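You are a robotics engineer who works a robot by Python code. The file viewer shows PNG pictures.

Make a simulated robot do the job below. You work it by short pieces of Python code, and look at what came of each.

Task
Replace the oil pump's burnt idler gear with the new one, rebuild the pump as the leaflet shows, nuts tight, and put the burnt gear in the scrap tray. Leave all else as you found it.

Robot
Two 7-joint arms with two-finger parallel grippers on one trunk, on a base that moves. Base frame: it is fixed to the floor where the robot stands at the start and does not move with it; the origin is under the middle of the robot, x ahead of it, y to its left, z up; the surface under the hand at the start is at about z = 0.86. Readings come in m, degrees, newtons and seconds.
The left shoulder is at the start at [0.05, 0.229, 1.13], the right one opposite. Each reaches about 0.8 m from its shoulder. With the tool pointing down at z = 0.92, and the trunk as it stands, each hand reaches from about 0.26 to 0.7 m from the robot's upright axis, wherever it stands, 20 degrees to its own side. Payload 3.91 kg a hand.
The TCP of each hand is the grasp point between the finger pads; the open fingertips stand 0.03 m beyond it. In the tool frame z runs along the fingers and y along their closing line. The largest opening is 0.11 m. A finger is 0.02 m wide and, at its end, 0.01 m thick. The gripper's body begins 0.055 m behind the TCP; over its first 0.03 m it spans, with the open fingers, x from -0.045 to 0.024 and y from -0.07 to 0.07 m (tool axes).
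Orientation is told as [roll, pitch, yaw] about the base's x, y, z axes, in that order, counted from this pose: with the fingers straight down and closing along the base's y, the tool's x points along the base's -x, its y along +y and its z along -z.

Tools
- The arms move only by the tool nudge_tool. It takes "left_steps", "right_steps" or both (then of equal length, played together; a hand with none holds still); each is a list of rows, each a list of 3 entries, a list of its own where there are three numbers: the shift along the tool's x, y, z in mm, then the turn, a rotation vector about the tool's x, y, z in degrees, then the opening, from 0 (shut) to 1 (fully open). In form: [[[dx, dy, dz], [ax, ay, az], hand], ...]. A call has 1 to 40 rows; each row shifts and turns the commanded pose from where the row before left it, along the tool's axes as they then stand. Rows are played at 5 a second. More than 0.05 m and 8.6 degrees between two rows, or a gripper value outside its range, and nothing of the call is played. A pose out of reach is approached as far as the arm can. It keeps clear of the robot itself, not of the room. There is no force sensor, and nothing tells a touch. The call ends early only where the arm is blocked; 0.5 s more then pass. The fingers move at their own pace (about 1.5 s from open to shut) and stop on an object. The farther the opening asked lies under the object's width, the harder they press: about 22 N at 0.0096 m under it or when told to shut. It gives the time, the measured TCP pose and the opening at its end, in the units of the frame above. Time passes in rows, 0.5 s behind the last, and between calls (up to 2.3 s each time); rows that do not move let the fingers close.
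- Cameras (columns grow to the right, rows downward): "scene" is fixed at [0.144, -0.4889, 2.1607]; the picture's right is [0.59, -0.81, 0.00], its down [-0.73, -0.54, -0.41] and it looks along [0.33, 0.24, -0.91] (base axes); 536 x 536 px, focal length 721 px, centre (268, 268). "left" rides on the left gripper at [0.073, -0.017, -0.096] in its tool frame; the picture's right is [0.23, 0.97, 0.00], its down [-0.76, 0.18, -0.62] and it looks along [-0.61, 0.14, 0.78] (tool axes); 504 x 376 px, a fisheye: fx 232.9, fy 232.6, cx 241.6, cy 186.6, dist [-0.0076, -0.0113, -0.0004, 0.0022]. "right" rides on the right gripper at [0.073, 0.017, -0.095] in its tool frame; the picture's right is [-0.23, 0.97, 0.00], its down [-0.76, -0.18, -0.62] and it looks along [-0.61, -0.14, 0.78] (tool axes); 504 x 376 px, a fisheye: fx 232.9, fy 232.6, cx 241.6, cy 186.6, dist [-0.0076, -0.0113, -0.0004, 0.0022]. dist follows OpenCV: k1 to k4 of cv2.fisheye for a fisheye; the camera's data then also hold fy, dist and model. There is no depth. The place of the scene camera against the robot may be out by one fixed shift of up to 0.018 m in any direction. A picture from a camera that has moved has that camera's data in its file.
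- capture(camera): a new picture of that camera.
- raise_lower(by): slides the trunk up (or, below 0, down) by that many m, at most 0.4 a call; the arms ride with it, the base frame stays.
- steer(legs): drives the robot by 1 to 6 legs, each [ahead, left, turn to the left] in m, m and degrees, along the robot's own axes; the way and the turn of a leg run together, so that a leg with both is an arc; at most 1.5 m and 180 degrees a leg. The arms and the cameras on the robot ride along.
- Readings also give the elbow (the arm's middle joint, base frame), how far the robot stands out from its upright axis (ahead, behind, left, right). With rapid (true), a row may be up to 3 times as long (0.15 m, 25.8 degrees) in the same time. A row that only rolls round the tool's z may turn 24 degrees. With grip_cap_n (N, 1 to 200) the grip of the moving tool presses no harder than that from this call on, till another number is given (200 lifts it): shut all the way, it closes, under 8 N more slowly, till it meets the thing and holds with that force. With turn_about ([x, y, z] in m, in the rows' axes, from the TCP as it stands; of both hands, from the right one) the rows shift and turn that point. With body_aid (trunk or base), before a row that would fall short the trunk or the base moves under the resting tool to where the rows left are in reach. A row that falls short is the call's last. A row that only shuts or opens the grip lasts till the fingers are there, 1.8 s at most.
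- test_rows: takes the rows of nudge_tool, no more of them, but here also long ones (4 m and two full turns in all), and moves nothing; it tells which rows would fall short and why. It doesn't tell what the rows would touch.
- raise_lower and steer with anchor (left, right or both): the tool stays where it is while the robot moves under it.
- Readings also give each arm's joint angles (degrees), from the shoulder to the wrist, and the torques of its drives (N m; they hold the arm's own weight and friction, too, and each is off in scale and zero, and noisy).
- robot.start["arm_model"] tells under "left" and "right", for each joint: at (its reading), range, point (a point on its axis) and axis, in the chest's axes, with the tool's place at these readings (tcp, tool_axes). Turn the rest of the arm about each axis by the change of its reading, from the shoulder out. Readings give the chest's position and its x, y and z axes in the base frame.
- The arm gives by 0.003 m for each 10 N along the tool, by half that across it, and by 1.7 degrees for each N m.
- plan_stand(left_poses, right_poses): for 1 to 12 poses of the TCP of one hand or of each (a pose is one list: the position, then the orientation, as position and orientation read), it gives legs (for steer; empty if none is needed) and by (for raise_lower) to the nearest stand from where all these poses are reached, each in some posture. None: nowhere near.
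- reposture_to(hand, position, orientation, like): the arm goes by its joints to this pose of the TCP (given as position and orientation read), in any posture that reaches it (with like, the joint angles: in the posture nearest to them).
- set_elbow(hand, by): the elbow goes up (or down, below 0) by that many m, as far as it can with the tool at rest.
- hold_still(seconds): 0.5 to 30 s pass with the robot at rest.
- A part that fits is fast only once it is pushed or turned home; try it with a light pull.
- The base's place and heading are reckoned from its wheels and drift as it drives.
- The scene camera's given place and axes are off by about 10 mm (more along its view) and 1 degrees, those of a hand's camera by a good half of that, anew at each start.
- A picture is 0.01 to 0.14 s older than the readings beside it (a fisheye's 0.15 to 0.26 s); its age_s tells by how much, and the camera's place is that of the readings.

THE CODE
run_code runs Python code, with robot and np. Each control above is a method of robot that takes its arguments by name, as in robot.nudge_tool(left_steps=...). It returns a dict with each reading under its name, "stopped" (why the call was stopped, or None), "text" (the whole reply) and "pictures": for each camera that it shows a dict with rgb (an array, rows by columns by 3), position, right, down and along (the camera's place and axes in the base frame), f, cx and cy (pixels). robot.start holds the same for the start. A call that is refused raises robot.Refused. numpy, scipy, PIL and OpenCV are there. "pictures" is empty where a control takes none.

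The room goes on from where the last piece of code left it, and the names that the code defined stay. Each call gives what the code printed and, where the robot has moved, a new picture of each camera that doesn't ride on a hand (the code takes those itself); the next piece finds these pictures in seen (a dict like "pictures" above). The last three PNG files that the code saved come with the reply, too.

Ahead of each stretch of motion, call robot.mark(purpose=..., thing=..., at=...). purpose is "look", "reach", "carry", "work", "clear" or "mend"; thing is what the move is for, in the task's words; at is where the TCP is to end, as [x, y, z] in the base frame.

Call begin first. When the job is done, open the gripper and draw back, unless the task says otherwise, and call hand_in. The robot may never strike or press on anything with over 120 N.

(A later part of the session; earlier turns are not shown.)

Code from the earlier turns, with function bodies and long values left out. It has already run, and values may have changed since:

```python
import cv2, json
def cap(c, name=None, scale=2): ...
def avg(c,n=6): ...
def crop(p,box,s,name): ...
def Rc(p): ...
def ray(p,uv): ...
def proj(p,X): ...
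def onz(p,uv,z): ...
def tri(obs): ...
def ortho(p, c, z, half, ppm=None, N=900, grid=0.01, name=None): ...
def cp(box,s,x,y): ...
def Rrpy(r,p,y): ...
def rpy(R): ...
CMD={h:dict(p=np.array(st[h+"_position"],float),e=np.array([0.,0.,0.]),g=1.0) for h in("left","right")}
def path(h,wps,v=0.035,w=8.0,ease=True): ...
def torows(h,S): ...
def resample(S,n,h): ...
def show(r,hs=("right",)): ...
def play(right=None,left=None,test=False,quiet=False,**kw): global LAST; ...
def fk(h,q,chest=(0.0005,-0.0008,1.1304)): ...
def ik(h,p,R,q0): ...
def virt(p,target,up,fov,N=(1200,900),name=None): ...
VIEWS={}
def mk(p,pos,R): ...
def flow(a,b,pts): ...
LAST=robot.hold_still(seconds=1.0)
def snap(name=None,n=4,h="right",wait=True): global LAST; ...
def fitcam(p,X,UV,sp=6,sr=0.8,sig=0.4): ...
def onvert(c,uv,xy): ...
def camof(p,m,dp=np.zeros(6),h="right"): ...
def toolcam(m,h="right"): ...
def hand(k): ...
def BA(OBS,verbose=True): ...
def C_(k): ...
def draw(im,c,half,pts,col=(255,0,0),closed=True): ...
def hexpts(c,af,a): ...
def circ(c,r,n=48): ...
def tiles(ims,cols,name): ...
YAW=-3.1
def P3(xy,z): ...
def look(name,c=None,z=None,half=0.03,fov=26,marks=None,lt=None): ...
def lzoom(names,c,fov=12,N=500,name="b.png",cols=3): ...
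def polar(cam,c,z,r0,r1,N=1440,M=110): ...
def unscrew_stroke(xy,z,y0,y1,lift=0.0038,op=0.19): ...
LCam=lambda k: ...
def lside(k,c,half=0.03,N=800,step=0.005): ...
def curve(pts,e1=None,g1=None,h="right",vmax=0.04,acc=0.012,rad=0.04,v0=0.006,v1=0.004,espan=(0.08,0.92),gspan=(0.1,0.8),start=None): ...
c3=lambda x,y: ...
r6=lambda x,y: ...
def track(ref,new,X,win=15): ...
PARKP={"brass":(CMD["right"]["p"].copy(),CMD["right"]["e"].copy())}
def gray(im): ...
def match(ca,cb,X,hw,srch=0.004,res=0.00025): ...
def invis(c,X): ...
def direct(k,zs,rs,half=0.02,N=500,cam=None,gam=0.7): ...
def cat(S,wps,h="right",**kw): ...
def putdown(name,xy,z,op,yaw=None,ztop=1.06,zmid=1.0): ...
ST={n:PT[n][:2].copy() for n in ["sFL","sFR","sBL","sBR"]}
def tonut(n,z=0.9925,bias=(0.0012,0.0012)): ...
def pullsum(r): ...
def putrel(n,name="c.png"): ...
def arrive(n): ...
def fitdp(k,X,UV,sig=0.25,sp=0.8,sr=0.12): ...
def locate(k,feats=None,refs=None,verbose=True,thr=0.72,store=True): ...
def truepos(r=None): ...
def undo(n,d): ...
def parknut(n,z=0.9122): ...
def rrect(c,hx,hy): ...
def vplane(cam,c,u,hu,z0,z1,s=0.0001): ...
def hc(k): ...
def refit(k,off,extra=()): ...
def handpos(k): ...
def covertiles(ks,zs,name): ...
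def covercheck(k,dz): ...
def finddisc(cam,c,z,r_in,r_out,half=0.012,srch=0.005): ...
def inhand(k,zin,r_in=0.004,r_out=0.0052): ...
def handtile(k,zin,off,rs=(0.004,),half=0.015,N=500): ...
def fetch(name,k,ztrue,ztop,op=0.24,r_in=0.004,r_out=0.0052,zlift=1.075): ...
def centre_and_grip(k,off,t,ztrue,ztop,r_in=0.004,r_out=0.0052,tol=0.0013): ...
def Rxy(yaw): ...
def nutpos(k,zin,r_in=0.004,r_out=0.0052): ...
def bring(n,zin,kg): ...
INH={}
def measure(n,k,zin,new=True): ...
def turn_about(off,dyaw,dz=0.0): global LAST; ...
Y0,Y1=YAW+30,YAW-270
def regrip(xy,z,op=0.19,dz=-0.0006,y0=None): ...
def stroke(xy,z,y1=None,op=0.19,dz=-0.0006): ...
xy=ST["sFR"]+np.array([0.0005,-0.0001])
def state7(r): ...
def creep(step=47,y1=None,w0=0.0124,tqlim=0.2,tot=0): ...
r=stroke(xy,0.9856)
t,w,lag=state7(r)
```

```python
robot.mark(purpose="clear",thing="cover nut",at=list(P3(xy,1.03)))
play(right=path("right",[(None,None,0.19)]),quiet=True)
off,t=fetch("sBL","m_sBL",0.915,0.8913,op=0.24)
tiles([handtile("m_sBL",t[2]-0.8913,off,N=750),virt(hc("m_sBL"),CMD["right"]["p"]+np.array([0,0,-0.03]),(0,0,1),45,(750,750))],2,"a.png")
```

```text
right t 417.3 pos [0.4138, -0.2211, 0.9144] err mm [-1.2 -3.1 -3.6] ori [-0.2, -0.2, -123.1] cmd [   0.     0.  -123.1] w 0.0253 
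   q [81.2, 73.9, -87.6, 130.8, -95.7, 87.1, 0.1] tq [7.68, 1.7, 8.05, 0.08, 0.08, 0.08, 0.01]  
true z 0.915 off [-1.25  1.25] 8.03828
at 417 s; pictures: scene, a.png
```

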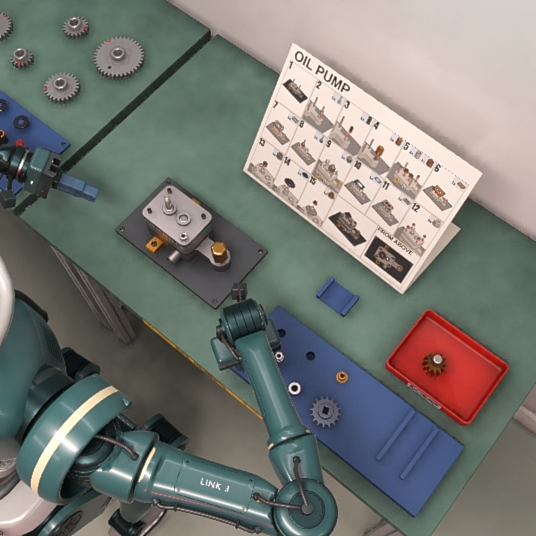

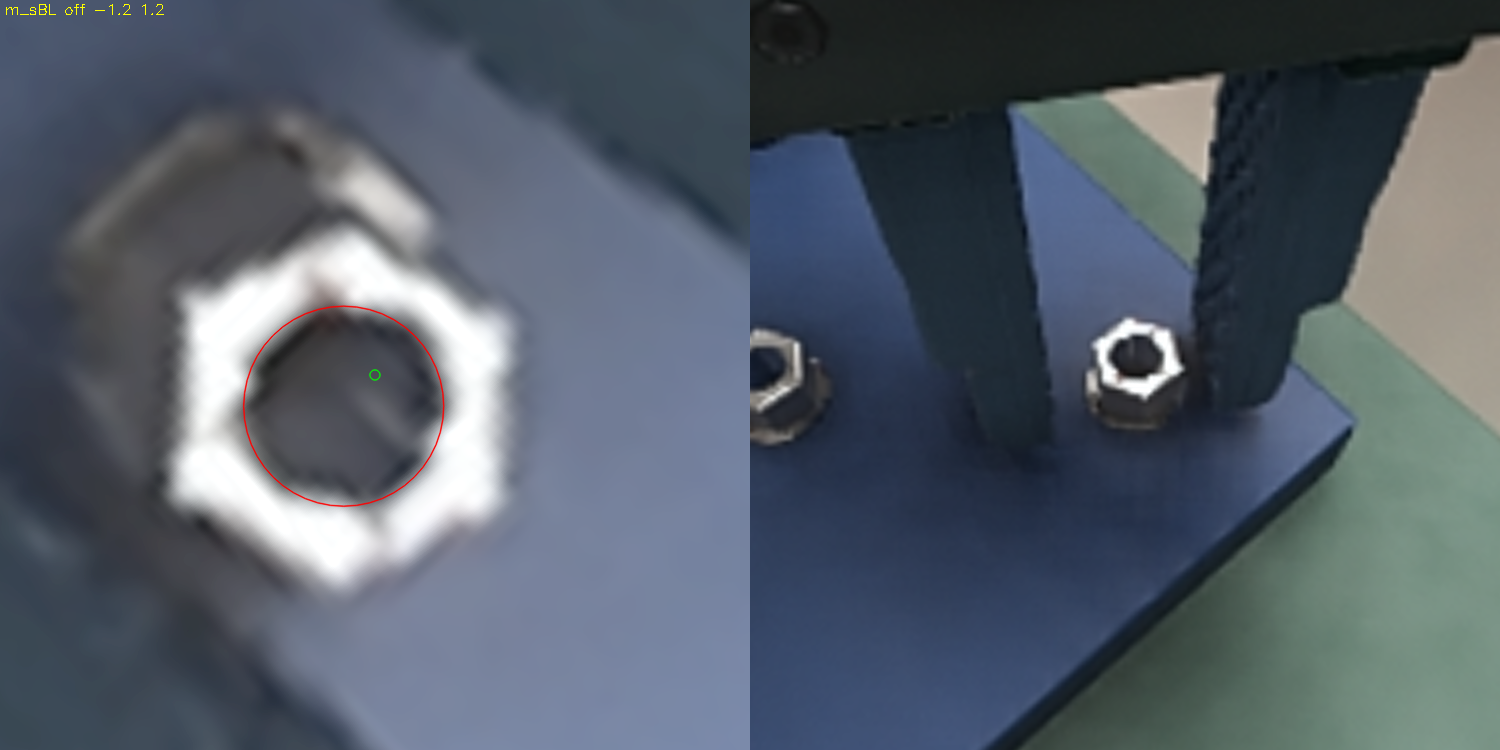

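```python
def gripnut(k,ztop=0.8913,r_in=0.004,r_out=0.0052):
    play(right=path("right",[(None,None,0.0)])); snap(k+"g",3,wait=False); zin=truepos()[2]-ztop
    off,sc=inhand(k+"g",zin,r_in,r_out); print("gripped zin",zin,"off",off*1000,sc); return zin
def bring(n,zin,kg,bias=(0.0012,0.0000),hov=0.0052):
    off=Rxy(PARKP[n][1][2]).T@inhand(kg,zin)[0]; off[1]*=0.5; INH[n]=(zin,off); print("in hand",off*1000)
    tg=ST[n]-Rxy(YAW+30)@off+np.array(bias); p=CMD["right"]["p"]; zh=0.9675+zin+hov
    robot.mark(purpose="carry",thing="cover nut",at=list(P3(ST[n],0.9625+zin)))
    play(right=curve([P3(p,1.02),P3(tg,1.085),P3(tg,zh)],e1=(0,0,YAW+30),v0=0.004,v1=0.002,espan=(0.08,0.88)),quiet=True)
    return measure(n,"h_"+n,zin)
zin=gripnut("m_sBL"); print(LAST["right_gripper_width"])
if 0.012<LAST["right_gripper_width"]<0.0128:
    zin=round((zin+0.915-0.8913)/2,4)
    e,gap=bring("sBL",zin,"m_sBLg")
```

```text
right t 418.0 pos [0.4138, -0.2212, 0.9144] err mm [-1.2 -3.2 -3.6] ori [-0.2, -0.2, -123.1] cmd [   0.     0.  -123.1] w 0.0123 
   q [81.2, 73.9, -87.6, 130.8, -95.7, 87.1, 0.1] tq [7.26, 1.28, 7.79, -0.2, 0.04, 0.09, 0.01]  
gripped zin 0.023700000000000054 off [0.15 0.55] 8.010169
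0.0123
in hand [ 0.5427 -0.0873]
right t 423.8 pos [0.5826, 0.0932, 0.9938] err mm [-2.9 -1.9 -2.6] ori [0.3, 0.1, 26.7] cmd [ 0.   0.  26.9] w 0.0123 
   q [94.3, 4.0, -86.0, 68.9, -87.4, 95.5, -141.5] tq [14.88, 1.02, 8.48, -0.76, 0.07, 0.13, -0.05]  
locate h_sBL dp [-3.54 -1.38 -0.5  -0.23 -0.12 -0.04] ['cFL/f_sBL/0.90', 'cBL/f_sBL/0.84', 'kF/f_sBL/0.83', 'kB/f_sBL/0.90', 'cap/f_sBL/0.97', 'bossI/f_sBL/0.97', 'covBL/f_sBL/0.93', 'covBR/f_sBL/0.98', 'covFL/f_sBL/1.00', 'covFR/f_sBR/0.90'] res [0.2 0.5 1.8 1.7 0.2 0.1 1.1 0.5 0.1 1.5]
nut off [-2.3385 -1.3755] gap 4.704135557887623 pull 23.36 reading-based [-1.662  -1.7562]
at 424 s; pictures: scene, a.png, b.png
```

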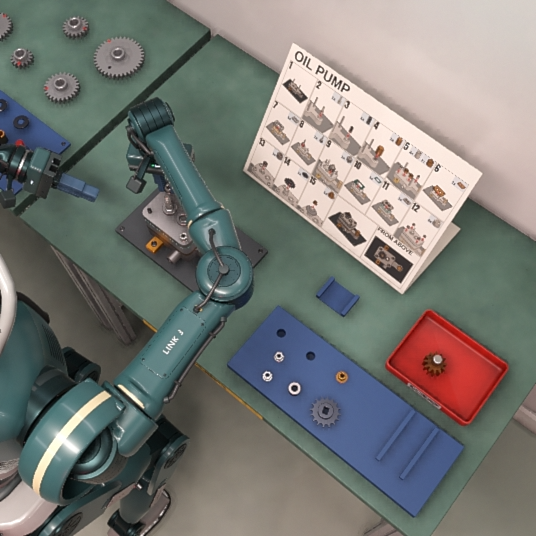

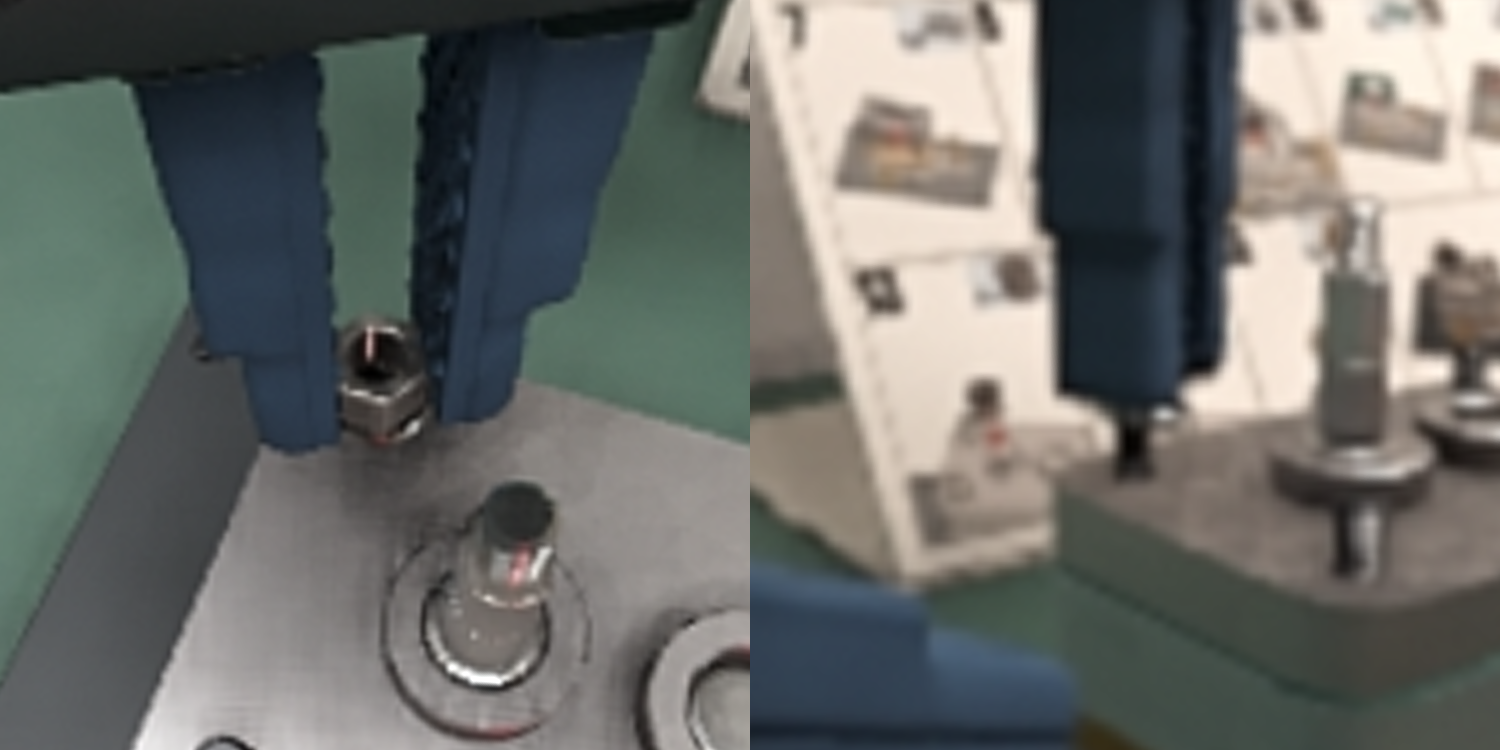

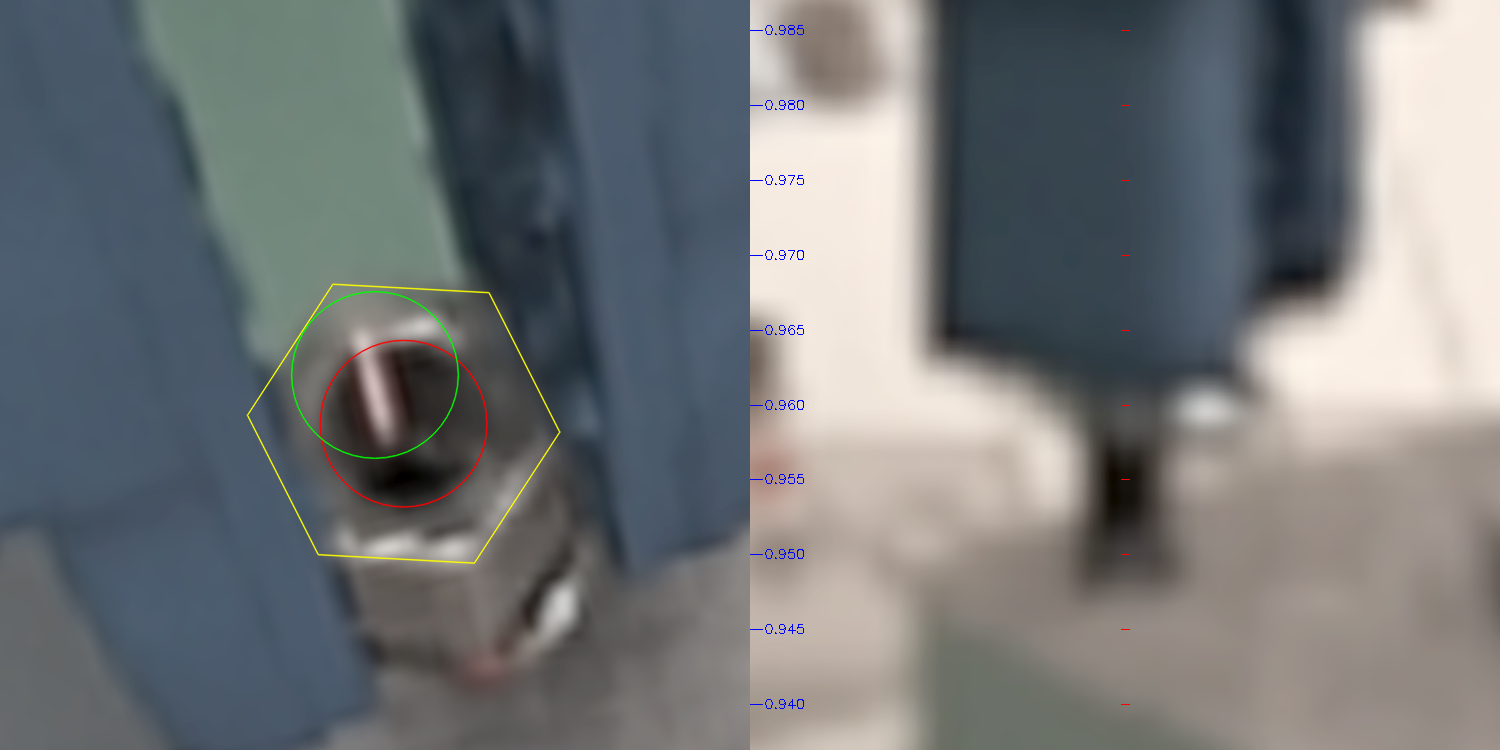

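```python
p=CMD["right"]["p"]+np.array([0.0018,0.0014,-0.0008])
play(right=path("right",[(p,None,None,0.0015)]),quiet=True)
e,gap=measure("sBL","h_sBL2",zin)
```

```text
right t 425.0 pos [0.5846, 0.0948, 0.9933] err mm [-2.7 -1.7 -2.3] ori [0.3, 0.1, 26.7] cmd [ 0.   0.  26.9] w 0.0123 
   q [94.2, 3.6, -86.1, 68.2, -87.4, 95.4, -141.8] tq [15.48, 0.57, 8.82, -0.78, 0.03, 0.07, -0.01]  
locate h_sBL2 dp [-3.24 -2.07 -0.28  0.03  0.07 -0.06] ['cFL/f_sBL/0.91', 'cBR/f_sBR/0.86', 'kB/f_sBL/0.83', 'cap/f_sBL/0.96', 'bossI/f_sBL/0.98', 'covBR/f_sBL/0.97', 'covFL/f_sBL/0.99'] res [0.4 0.4 2.6 0.2 0.4 0.3 0.4]
nut off [-0.2353 -0.6653] gap 4.11990803670359 pull 24.3 reading-based [ 0.338  -0.1562]
at 425 s; pictures: scene, a.png, b.png
```

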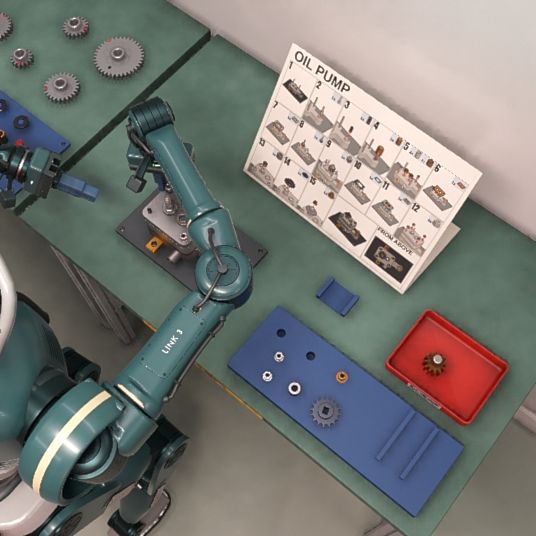

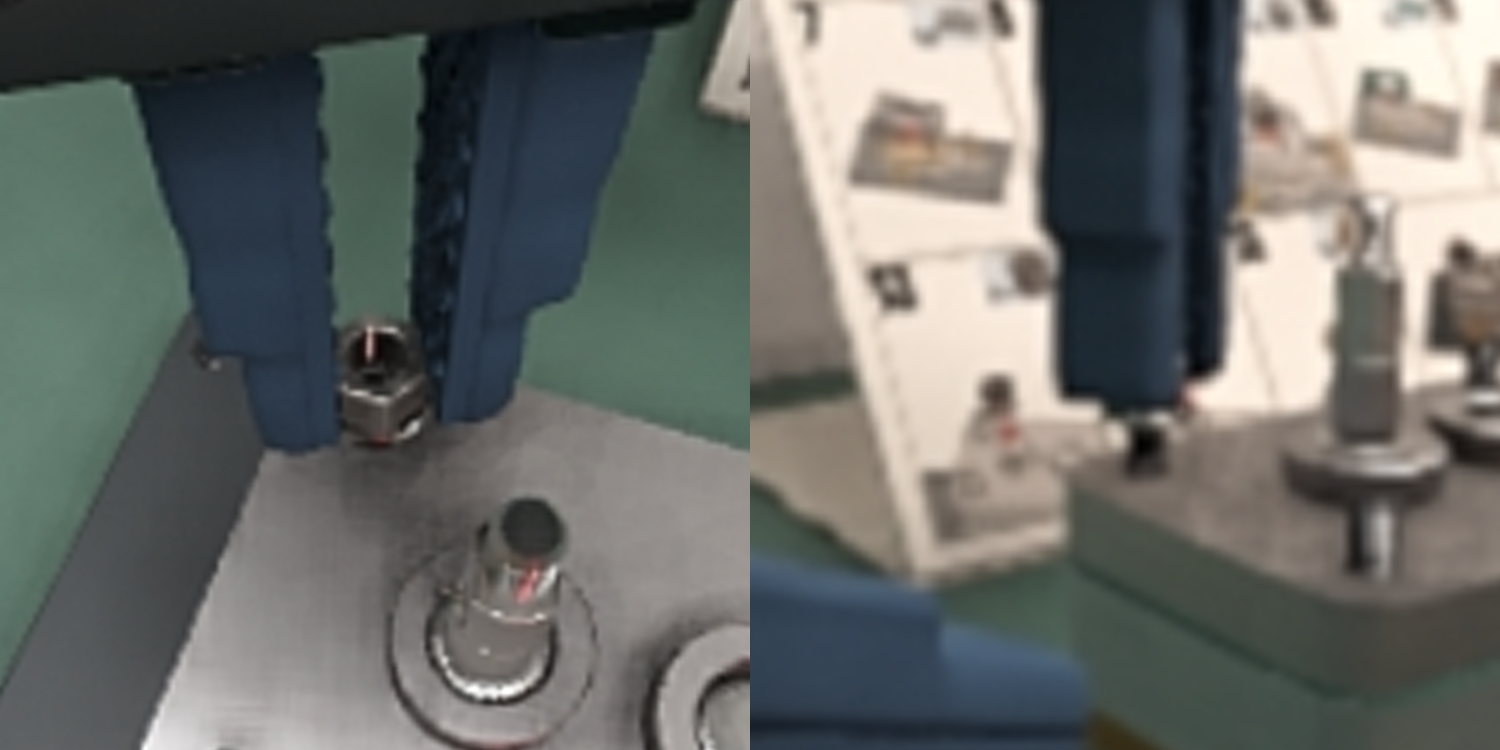

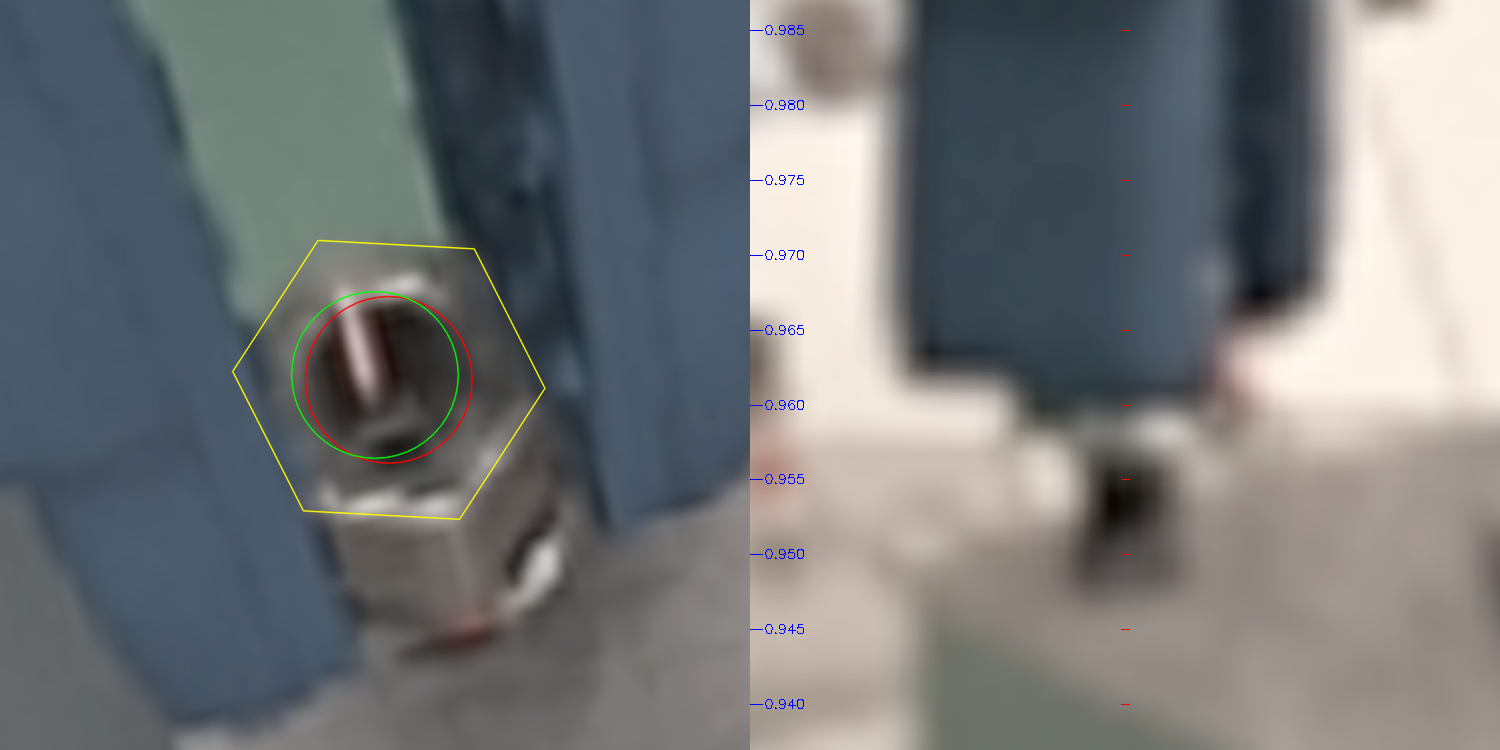

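```python
p=CMD["right"]["p"]+np.array([0.0,0.0003,-0.0073])
play(right=path("right",[(p,None,None,0.0015)]),quiet=True)
e,gap=measure("sBL","h_sBL3",zin)
```

```text
right t 426.7 pos [0.5848, 0.0943, 0.9865] err mm [-2.5 -2.5 -1.8] ori [0.2, 0.2, 26.7] cmd [ 0.   0.  26.9] w 0.0123 
   q [93.6, 3.4, -86.4, 68.1, -87.8, 95.0, -141.8] tq [13.87, 0.36, 7.79, -1.13, -0.2, -0.47, 0.01]  
locate h_sBL3 dp [-3.73 -1.92  0.99 -0.08  0.15 -0.12] ['cFL/f_sBL/0.90', 'cBL/f_sBL/0.95', 'cBR/g3/0.80', 'kB/f_sBL/0.94', 'cap/f_sBL/0.96', 'bossI/f_sBL/0.96', 'covBL/f_sBL/0.94', 'covBR/f_sBL/0.99', 'covFL/f_sBL/0.99'] res [0.3 0.4 0.1 1.1 0.3 0.5 2.3 0.1 0.4]
nut off [-0.7334 -0.2184] gap -1.9095706505998233 pull 21.66 reading-based [ 0.538  -0.6562]
at 427 s; pictures: scene, a.png, b.png
```

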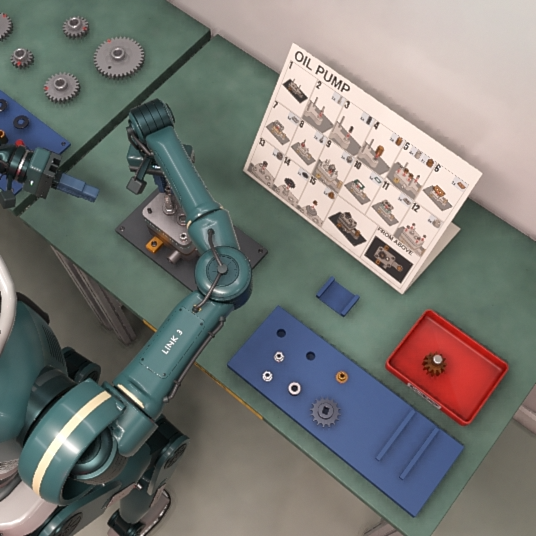

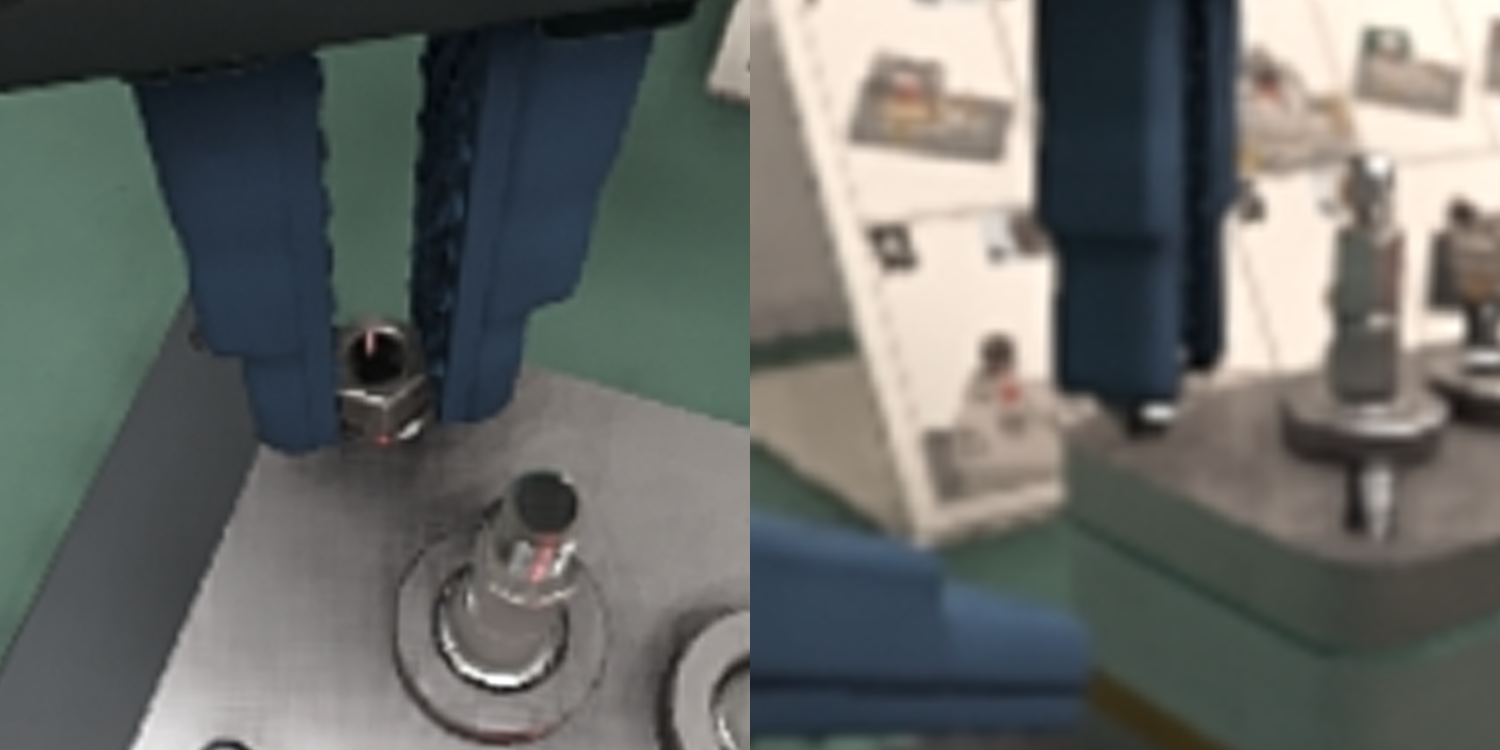

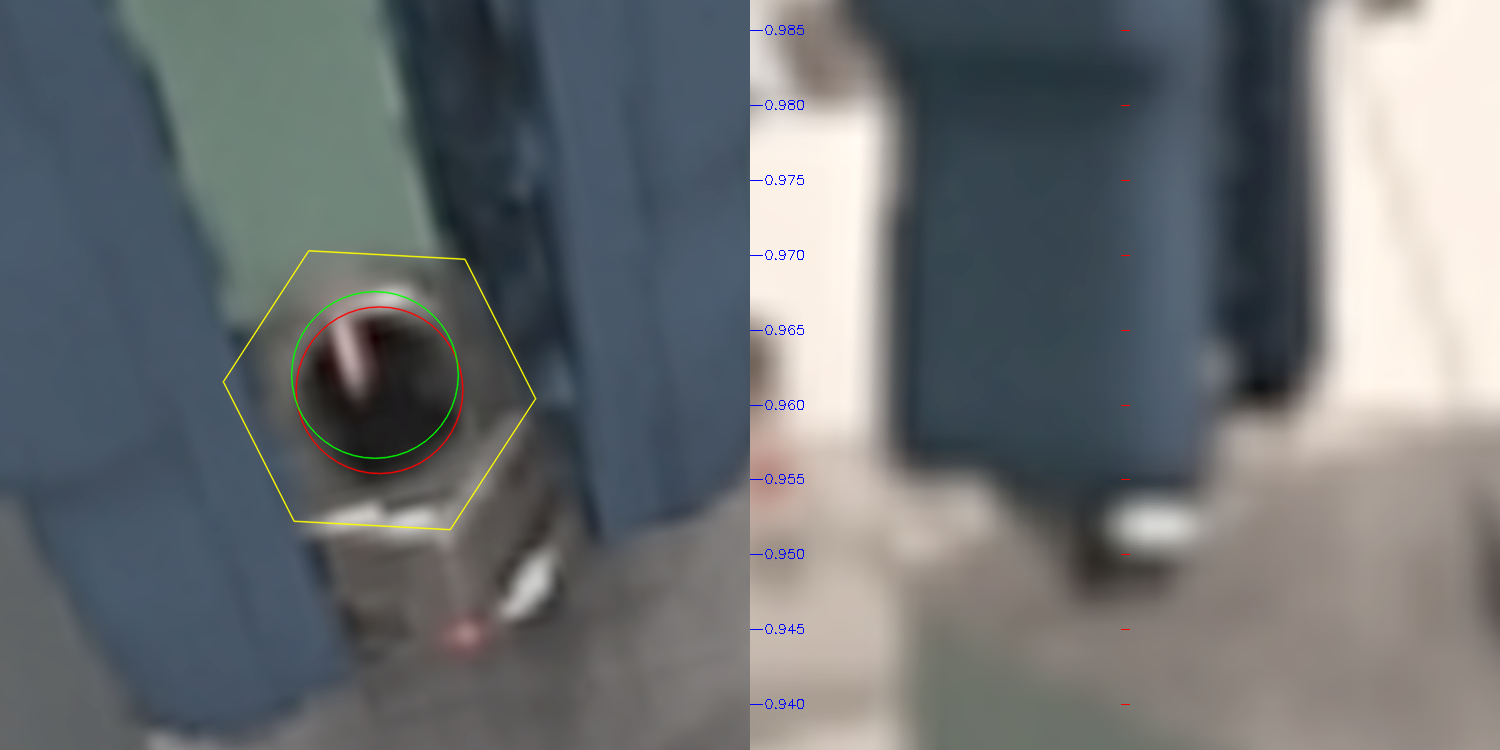

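```python
def run_down(n,z0,dzs=0.00104,w0=0.0124):
    """first stroke with the carrying grip, then centred strokes; returns the commanded axis"""
    c=CMD["right"]; xy=c["p"][:2]+Rxy(c["e"][2])@INH[n][1]
    r=turn_about(INH[n][1],-300,-0.0007); print("   pull",pullsum(r))
    if r["stopped"]: return xy,False
    for i in range(3):
        r=stroke(xy,z0-dzs*i); t,w,lag=state7(r)
        if r["stopped"] or abs(t)>0.18 or abs(w-w0)>0.0004: return xy,False
    r=stroke(xy,z0-dzs*3,y1=Y0-188); t,w,lag=state7(r)
    if r["stopped"] or abs(t)>0.18 or abs(w-w0)>0.0004: return xy,False
    hit,tot=creep(step=38,tot=1388,tqlim=0.25,w0=w0)
    if not hit:
        play(right=regrip(xy,z0-dzs*3-0.0005,dz=-0.0002,y0=Y1+120),quiet=True); show(LAST)
        hit,tot=creep(step=20,tot=1500,tqlim=0.27,w0=w0)
    return xy,hit
robot.mark(purpose="work",thing="cover nut",at=list(P3(ST["sBL"],0.9815)))
xy,hit=run_down("sBL",0.9873); print(xy-ST["sBL"],hit)
cam,lc=look("t_sBL6")
tiles([lside("h_sBL3",P3(ST["sBL"],0.962),0.025,750),lside("t_sBL6",P3(ST["sBL"],0.962),0.025,750)],2,"b.png")
```

```text
right t 430.1 pos [0.5836, 0.0946, 0.9855] err mm [-3.2 -2.4 -2.1] ori [-0.2, 0.1, 86.9] cmd [   0.     0.  -273.1] w 0.0123 
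   q [97.3, 3.6, -92.8, 68.6, -82.5, 90.6, 158.0] tq [14.81, 1.23, 8.15, -1.69, -0.26, -0.3, 0.01]  
   pull 22.96
right t 437.4 pos [0.5851, 0.096, 0.9831] err mm [-1.7 -0.4 -3.6] ori [0.3, -0.1, 87.1] cmd [   0.     0.  -273.1] w 0.0123 
   q [96.9, 3.4, -93.0, 68.3, -82.4, 90.2, 157.8] tq [17.54, 1.49, 9.64, -2.27, -0.32, 0.08, 0.02]  
   pull 27.18
right t 444.9 pos [0.584, 0.0966, 0.9826] err mm [-2.8  0.2 -3.1] ori [0.1, 0.1, 86.9] cmd [   0.     0.  -273.1] w 0.0123 
   q [96.0, 3.6, -91.7, 68.8, -84.0, 91.0, 158.2] tq [15.83, 0.97, 8.2, -1.01, -0.21, 0.31, 0.01]  
   pull 24.03
right t 452.3 pos [0.5833, 0.0962, 0.9809] err mm [-3.5 -0.2 -3.7] ori [0.1, -0.1, 86.9] cmd [   0.     0.  -273.1] w 0.0123 
   q [96.6, 3.6, -92.8, 68.7, -82.9, 90.1, 158.0] tq [14.85, 2.49, 8.28, -1.19, -0.07, 0.61, 0.03]  
   pull 23.13
right t 458.7 pos [0.5839, 0.0938, 0.9819] err mm [-2.9 -2.6 -1.7] ori [0.1, -0.3, -161.2] cmd [   0.     0.  -161.1] w 0.0123 
   q [94.4, 3.7, -89.5, 68.7, -86.1, 92.6, 46.4] tq [15.09, 0.05, 8.16, -1.55, -0.22, -0.31, 0.11]  
   pull 23.25
yaw -199.1 total 1426 tq7 0.13 w 0.0124 lag 0.4 pull 25.0 z 0.9818
yaw -237.1 total 1464 tq7 0.17 w 0.0124 lag 0.4 pull 23.4 z 0.9813
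yaw -273.1 total 1500 tq7 0.25 w 0.0129 lag 0.4 pull 24.7 z 0.9812
[0.003  0.0017] True
right t 461.5 pos [0.5846, 0.0962, 0.9812] err mm [-2.2 -0.2 -2.4] ori [0.0, -0.1, 87.0] cmd [   0.     0.  -273.1] w 0.0126 
   q [95.7, 3.7, -91.6, 68.7, -84.2, 90.9, 158.0] tq [15.99, 1.4, 8.84, -2.29, -0.45, -0.18, 0.1]
at 462 s; pictures: scene, a.png, b.png
```

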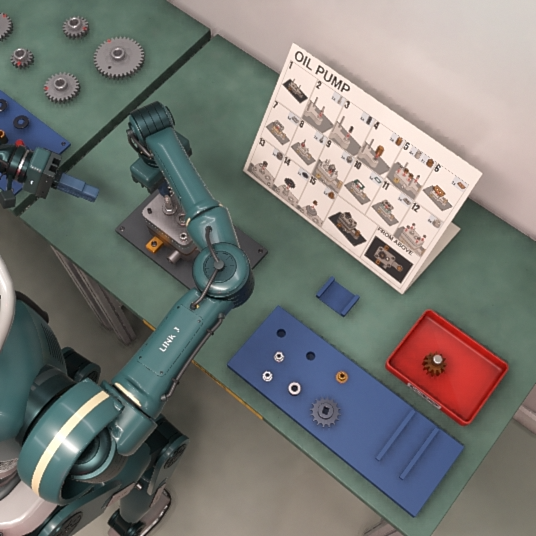

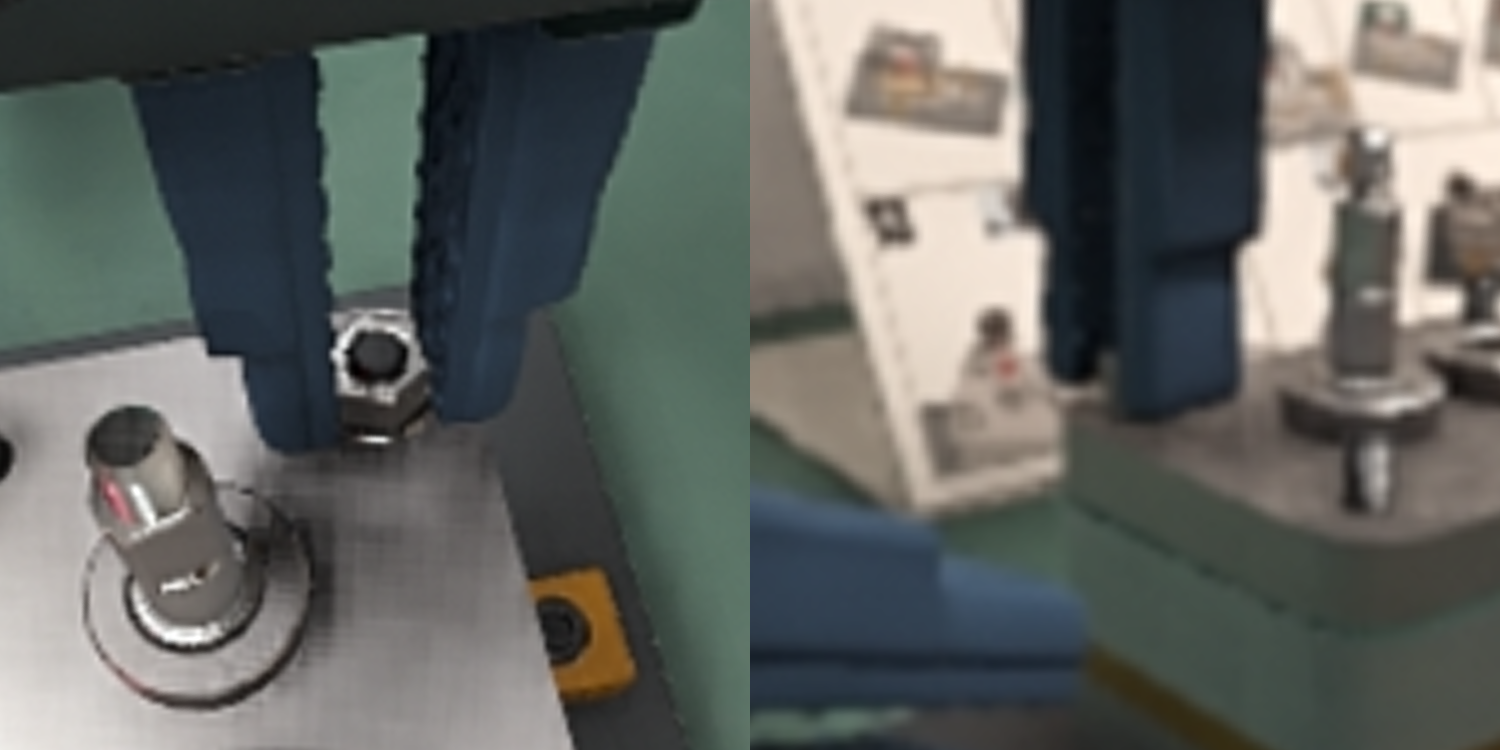

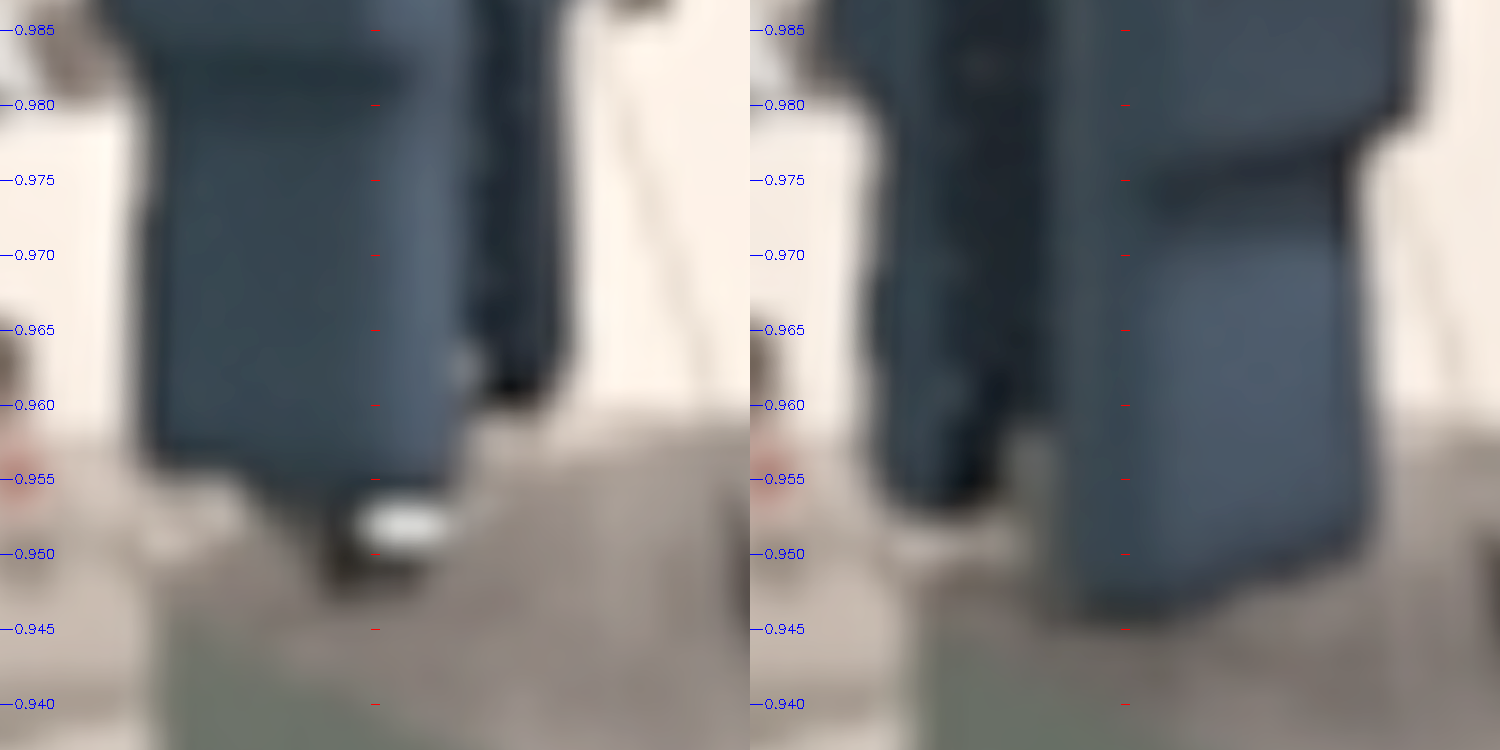

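```python
r=play(right=path("right",[(None,(0,0,Y1-11),0.0)])); print(state7(r))
snap("t_sBL7"); print(state7(LAST))
def hextile(k,N=750):
    cm=VIEWS[k]["cmd_p"]; im=ortho(hc(k),cm,cm[2]-0.0262,0.014,N=N,grid=0); im=(255*(im/255.)**0.7).astype(np.uint8)
    o,sc=finddisc(hc(k),cm,cm[2]-0.0262,0.004,0.0052); draw(im,cm,0.014,hexpts(cm[:2]+o,0.013,VIEWS[k]["cmd_e"][2]+90)); cv2.putText(im,k,(4,14),0,0.5,(255,255,0),1); return im
tiles([hextile(k,500) for k in ("t_sFR6","t_sBL6","t_sBL7")],3,"a.png")
```

```text
right t 462.1 pos [0.5847, 0.0959, 0.9809] err mm [-2.1 -0.5 -2.7] ori [0.3, -0.1, 76.3] cmd [   0.     0.  -284.1] w 0.0134 
   q [95.8, 3.6, -91.8, 68.4, -83.7, 90.8, 168.5] tq [15.96, 1.13, 8.74, -2.39, -0.35, -0.12, 0.25]  
(0.25, 0.0134, np.float64(0.40000000000009095))
(0.12, 0.0133, np.float64(0.20000000000004547))
at 463 s; pictures: scene, a.png
```

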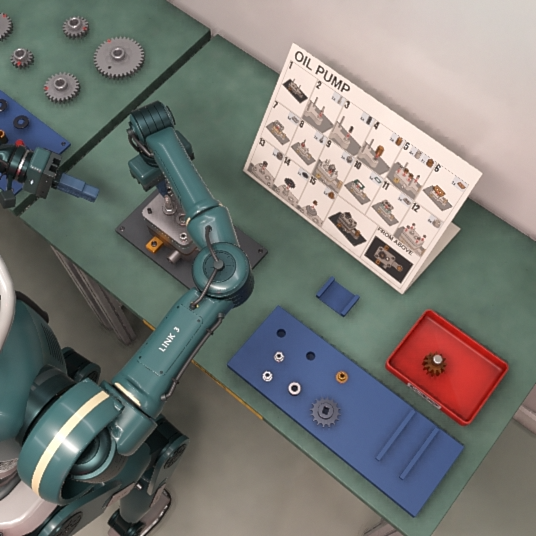

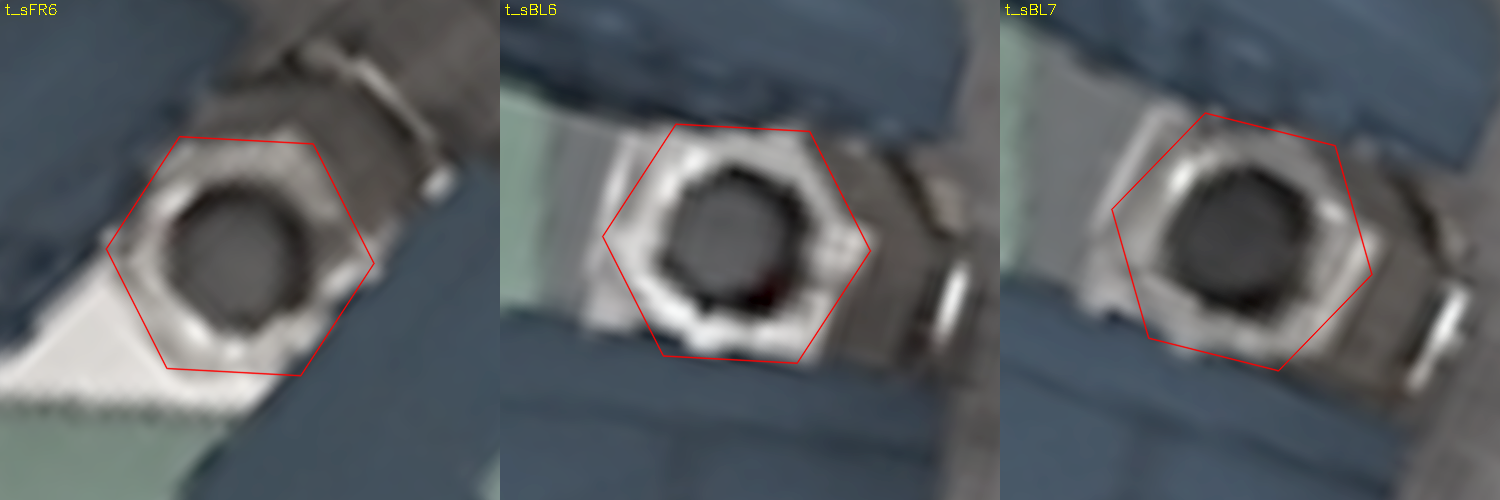

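```python
robot.mark(purpose="clear",thing="cover nut",at=list(P3(xy,1.03)))
play(right=path("right",[(None,None,0.19)]),quiet=True)
off,t=fetch("sBR","m_sBR",0.915,0.8913,op=0.24)
print("tool",Rxy(-123.1).T@off*1000)
tiles([handtile("m_sBR",t[2]-0.8913,off,N=750),virt(hc("m_sBR"),CMD["right"]["p"]+np.array([0,0,-0.03]),(0,0,1),45,(750,750))],2,"a.png")
```

```text
right t 469.9 pos [0.4564, -0.2602, 0.9152] err mm [-1.6 -0.2 -2.8] ori [-0.2, 0.0, -122.9] cmd [   0.     0.  -123.1] w 0.0256 
   q [80.7, 74.1, -85.0, 119.8, -93.9, 87.9, -11.5] tq [8.22, 1.9, 8.82, -0.06, 0.02, 0.09, -0.02]  
true z 0.9158000000000001 off [-0.05  0.85] 8.592844
tool [ 0.6848 -0.5061]
at 470 s; pictures: scene, a.png
```

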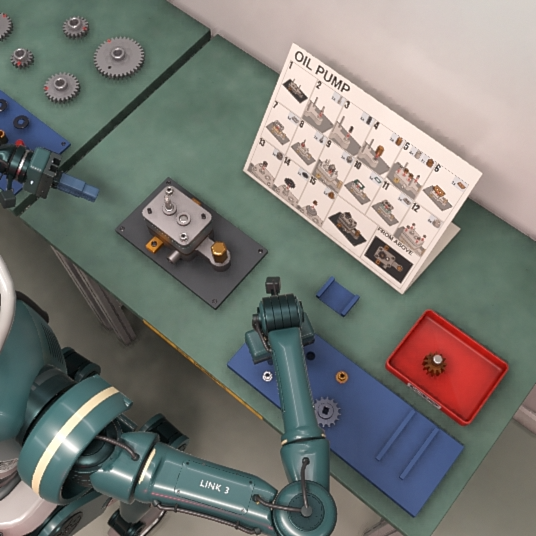

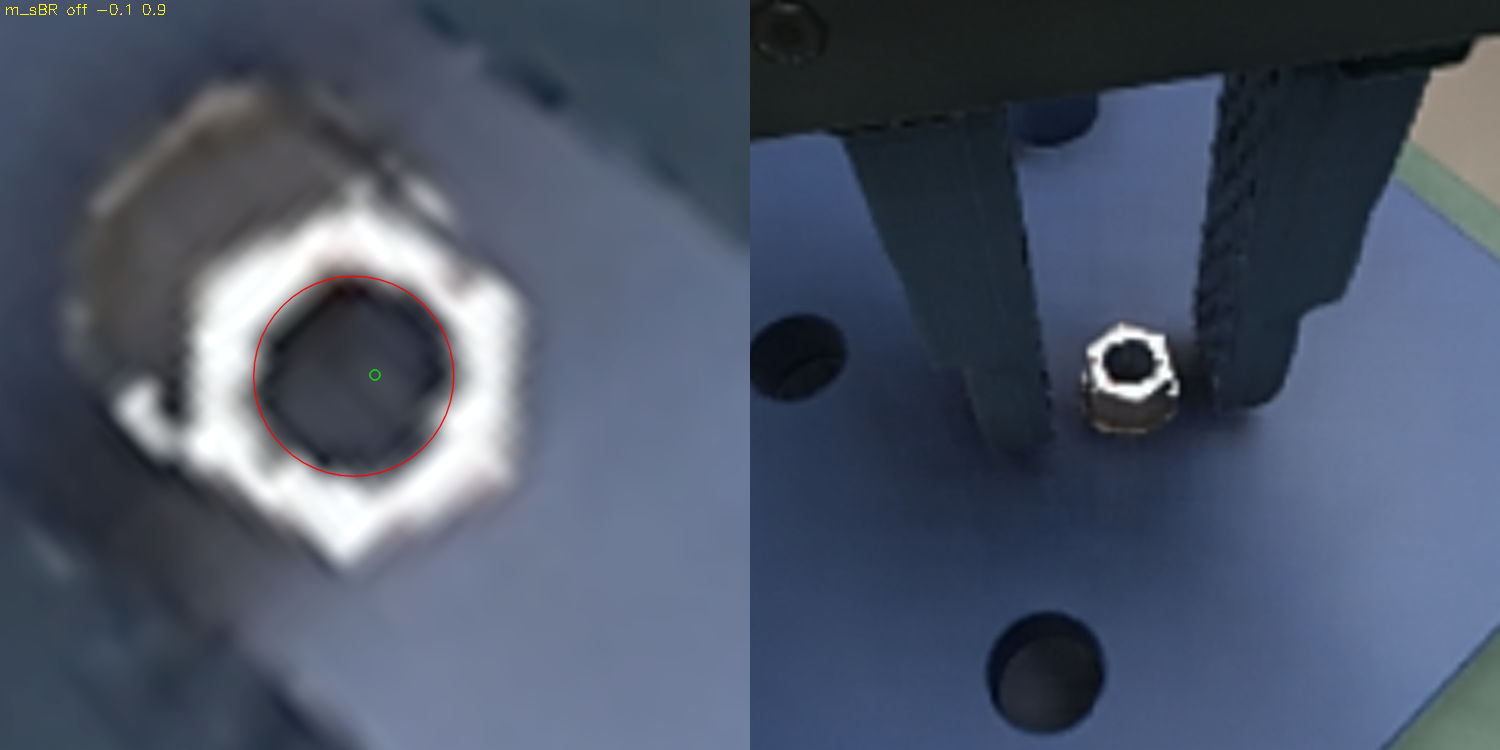

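```python
zin=gripnut("m_sBR"); print(LAST["right_gripper_width"])
if 0.012<LAST["right_gripper_width"]<0.0128:
    zin=round((zin+0.915-0.8913)/2,4)
    e,gap=bring("sBR",zin,"m_sBRg",bias=(0.002,0.0005))
```

```text
right t 470.4 pos [0.4564, -0.2603, 0.9152] err mm [-1.6 -0.3 -2.8] ori [-0.2, 0.0, -122.9] cmd [   0.     0.  -123.1] w 0.0125 
   q [80.7, 74.1, -85.0, 119.8, -93.9, 87.9, -11.5] tq [8.06, 1.39, 8.75, -0.25, 0.03, 0.06, -0.01]  
gripped zin 0.024500000000000077 off [-0.05  0.85] 8.238556
0.0125
in hand [ 0.9615 -0.2239]
right t 476.4 pos [0.5808, 0.0061, 0.9944] err mm [-1.2 -2.5 -2.4] ori [0.1, 0.1, 27.1] cmd [ 0.   0.  26.9] w 0.0124 
   q [94.4, 19.2, -86.2, 82.3, -86.4, 95.7, -143.5] tq [15.24, 0.37, 9.62, -0.99, 0.03, 0.11, 0.02]  
locate h_sBR dp [-2.5  -1.84 -2.18  0.1   0.07  0.21] ['cFL/f_sBR/0.85', 'cBR/f_sBR/0.84', 'kF/f_sBR/0.96', 'kB/f_sBR/0.97', 'cap/f_sBR/0.92', 'bossI/f_sBR/0.94', 'covBL/f_sBR/0.93', 'covFL/g3/0.95', 'covFR/f_sBR/0.97'] res [0.  0.1 0.2 2.  0.1 0.1 0.7 0.2 0.5]
nut off [-0.5029 -1.343 ] gap 3.016428527712667 pull 24.86 reading-based [ 0.824  -1.9025]
at 476 s; pictures: scene, a.png, b.png
```

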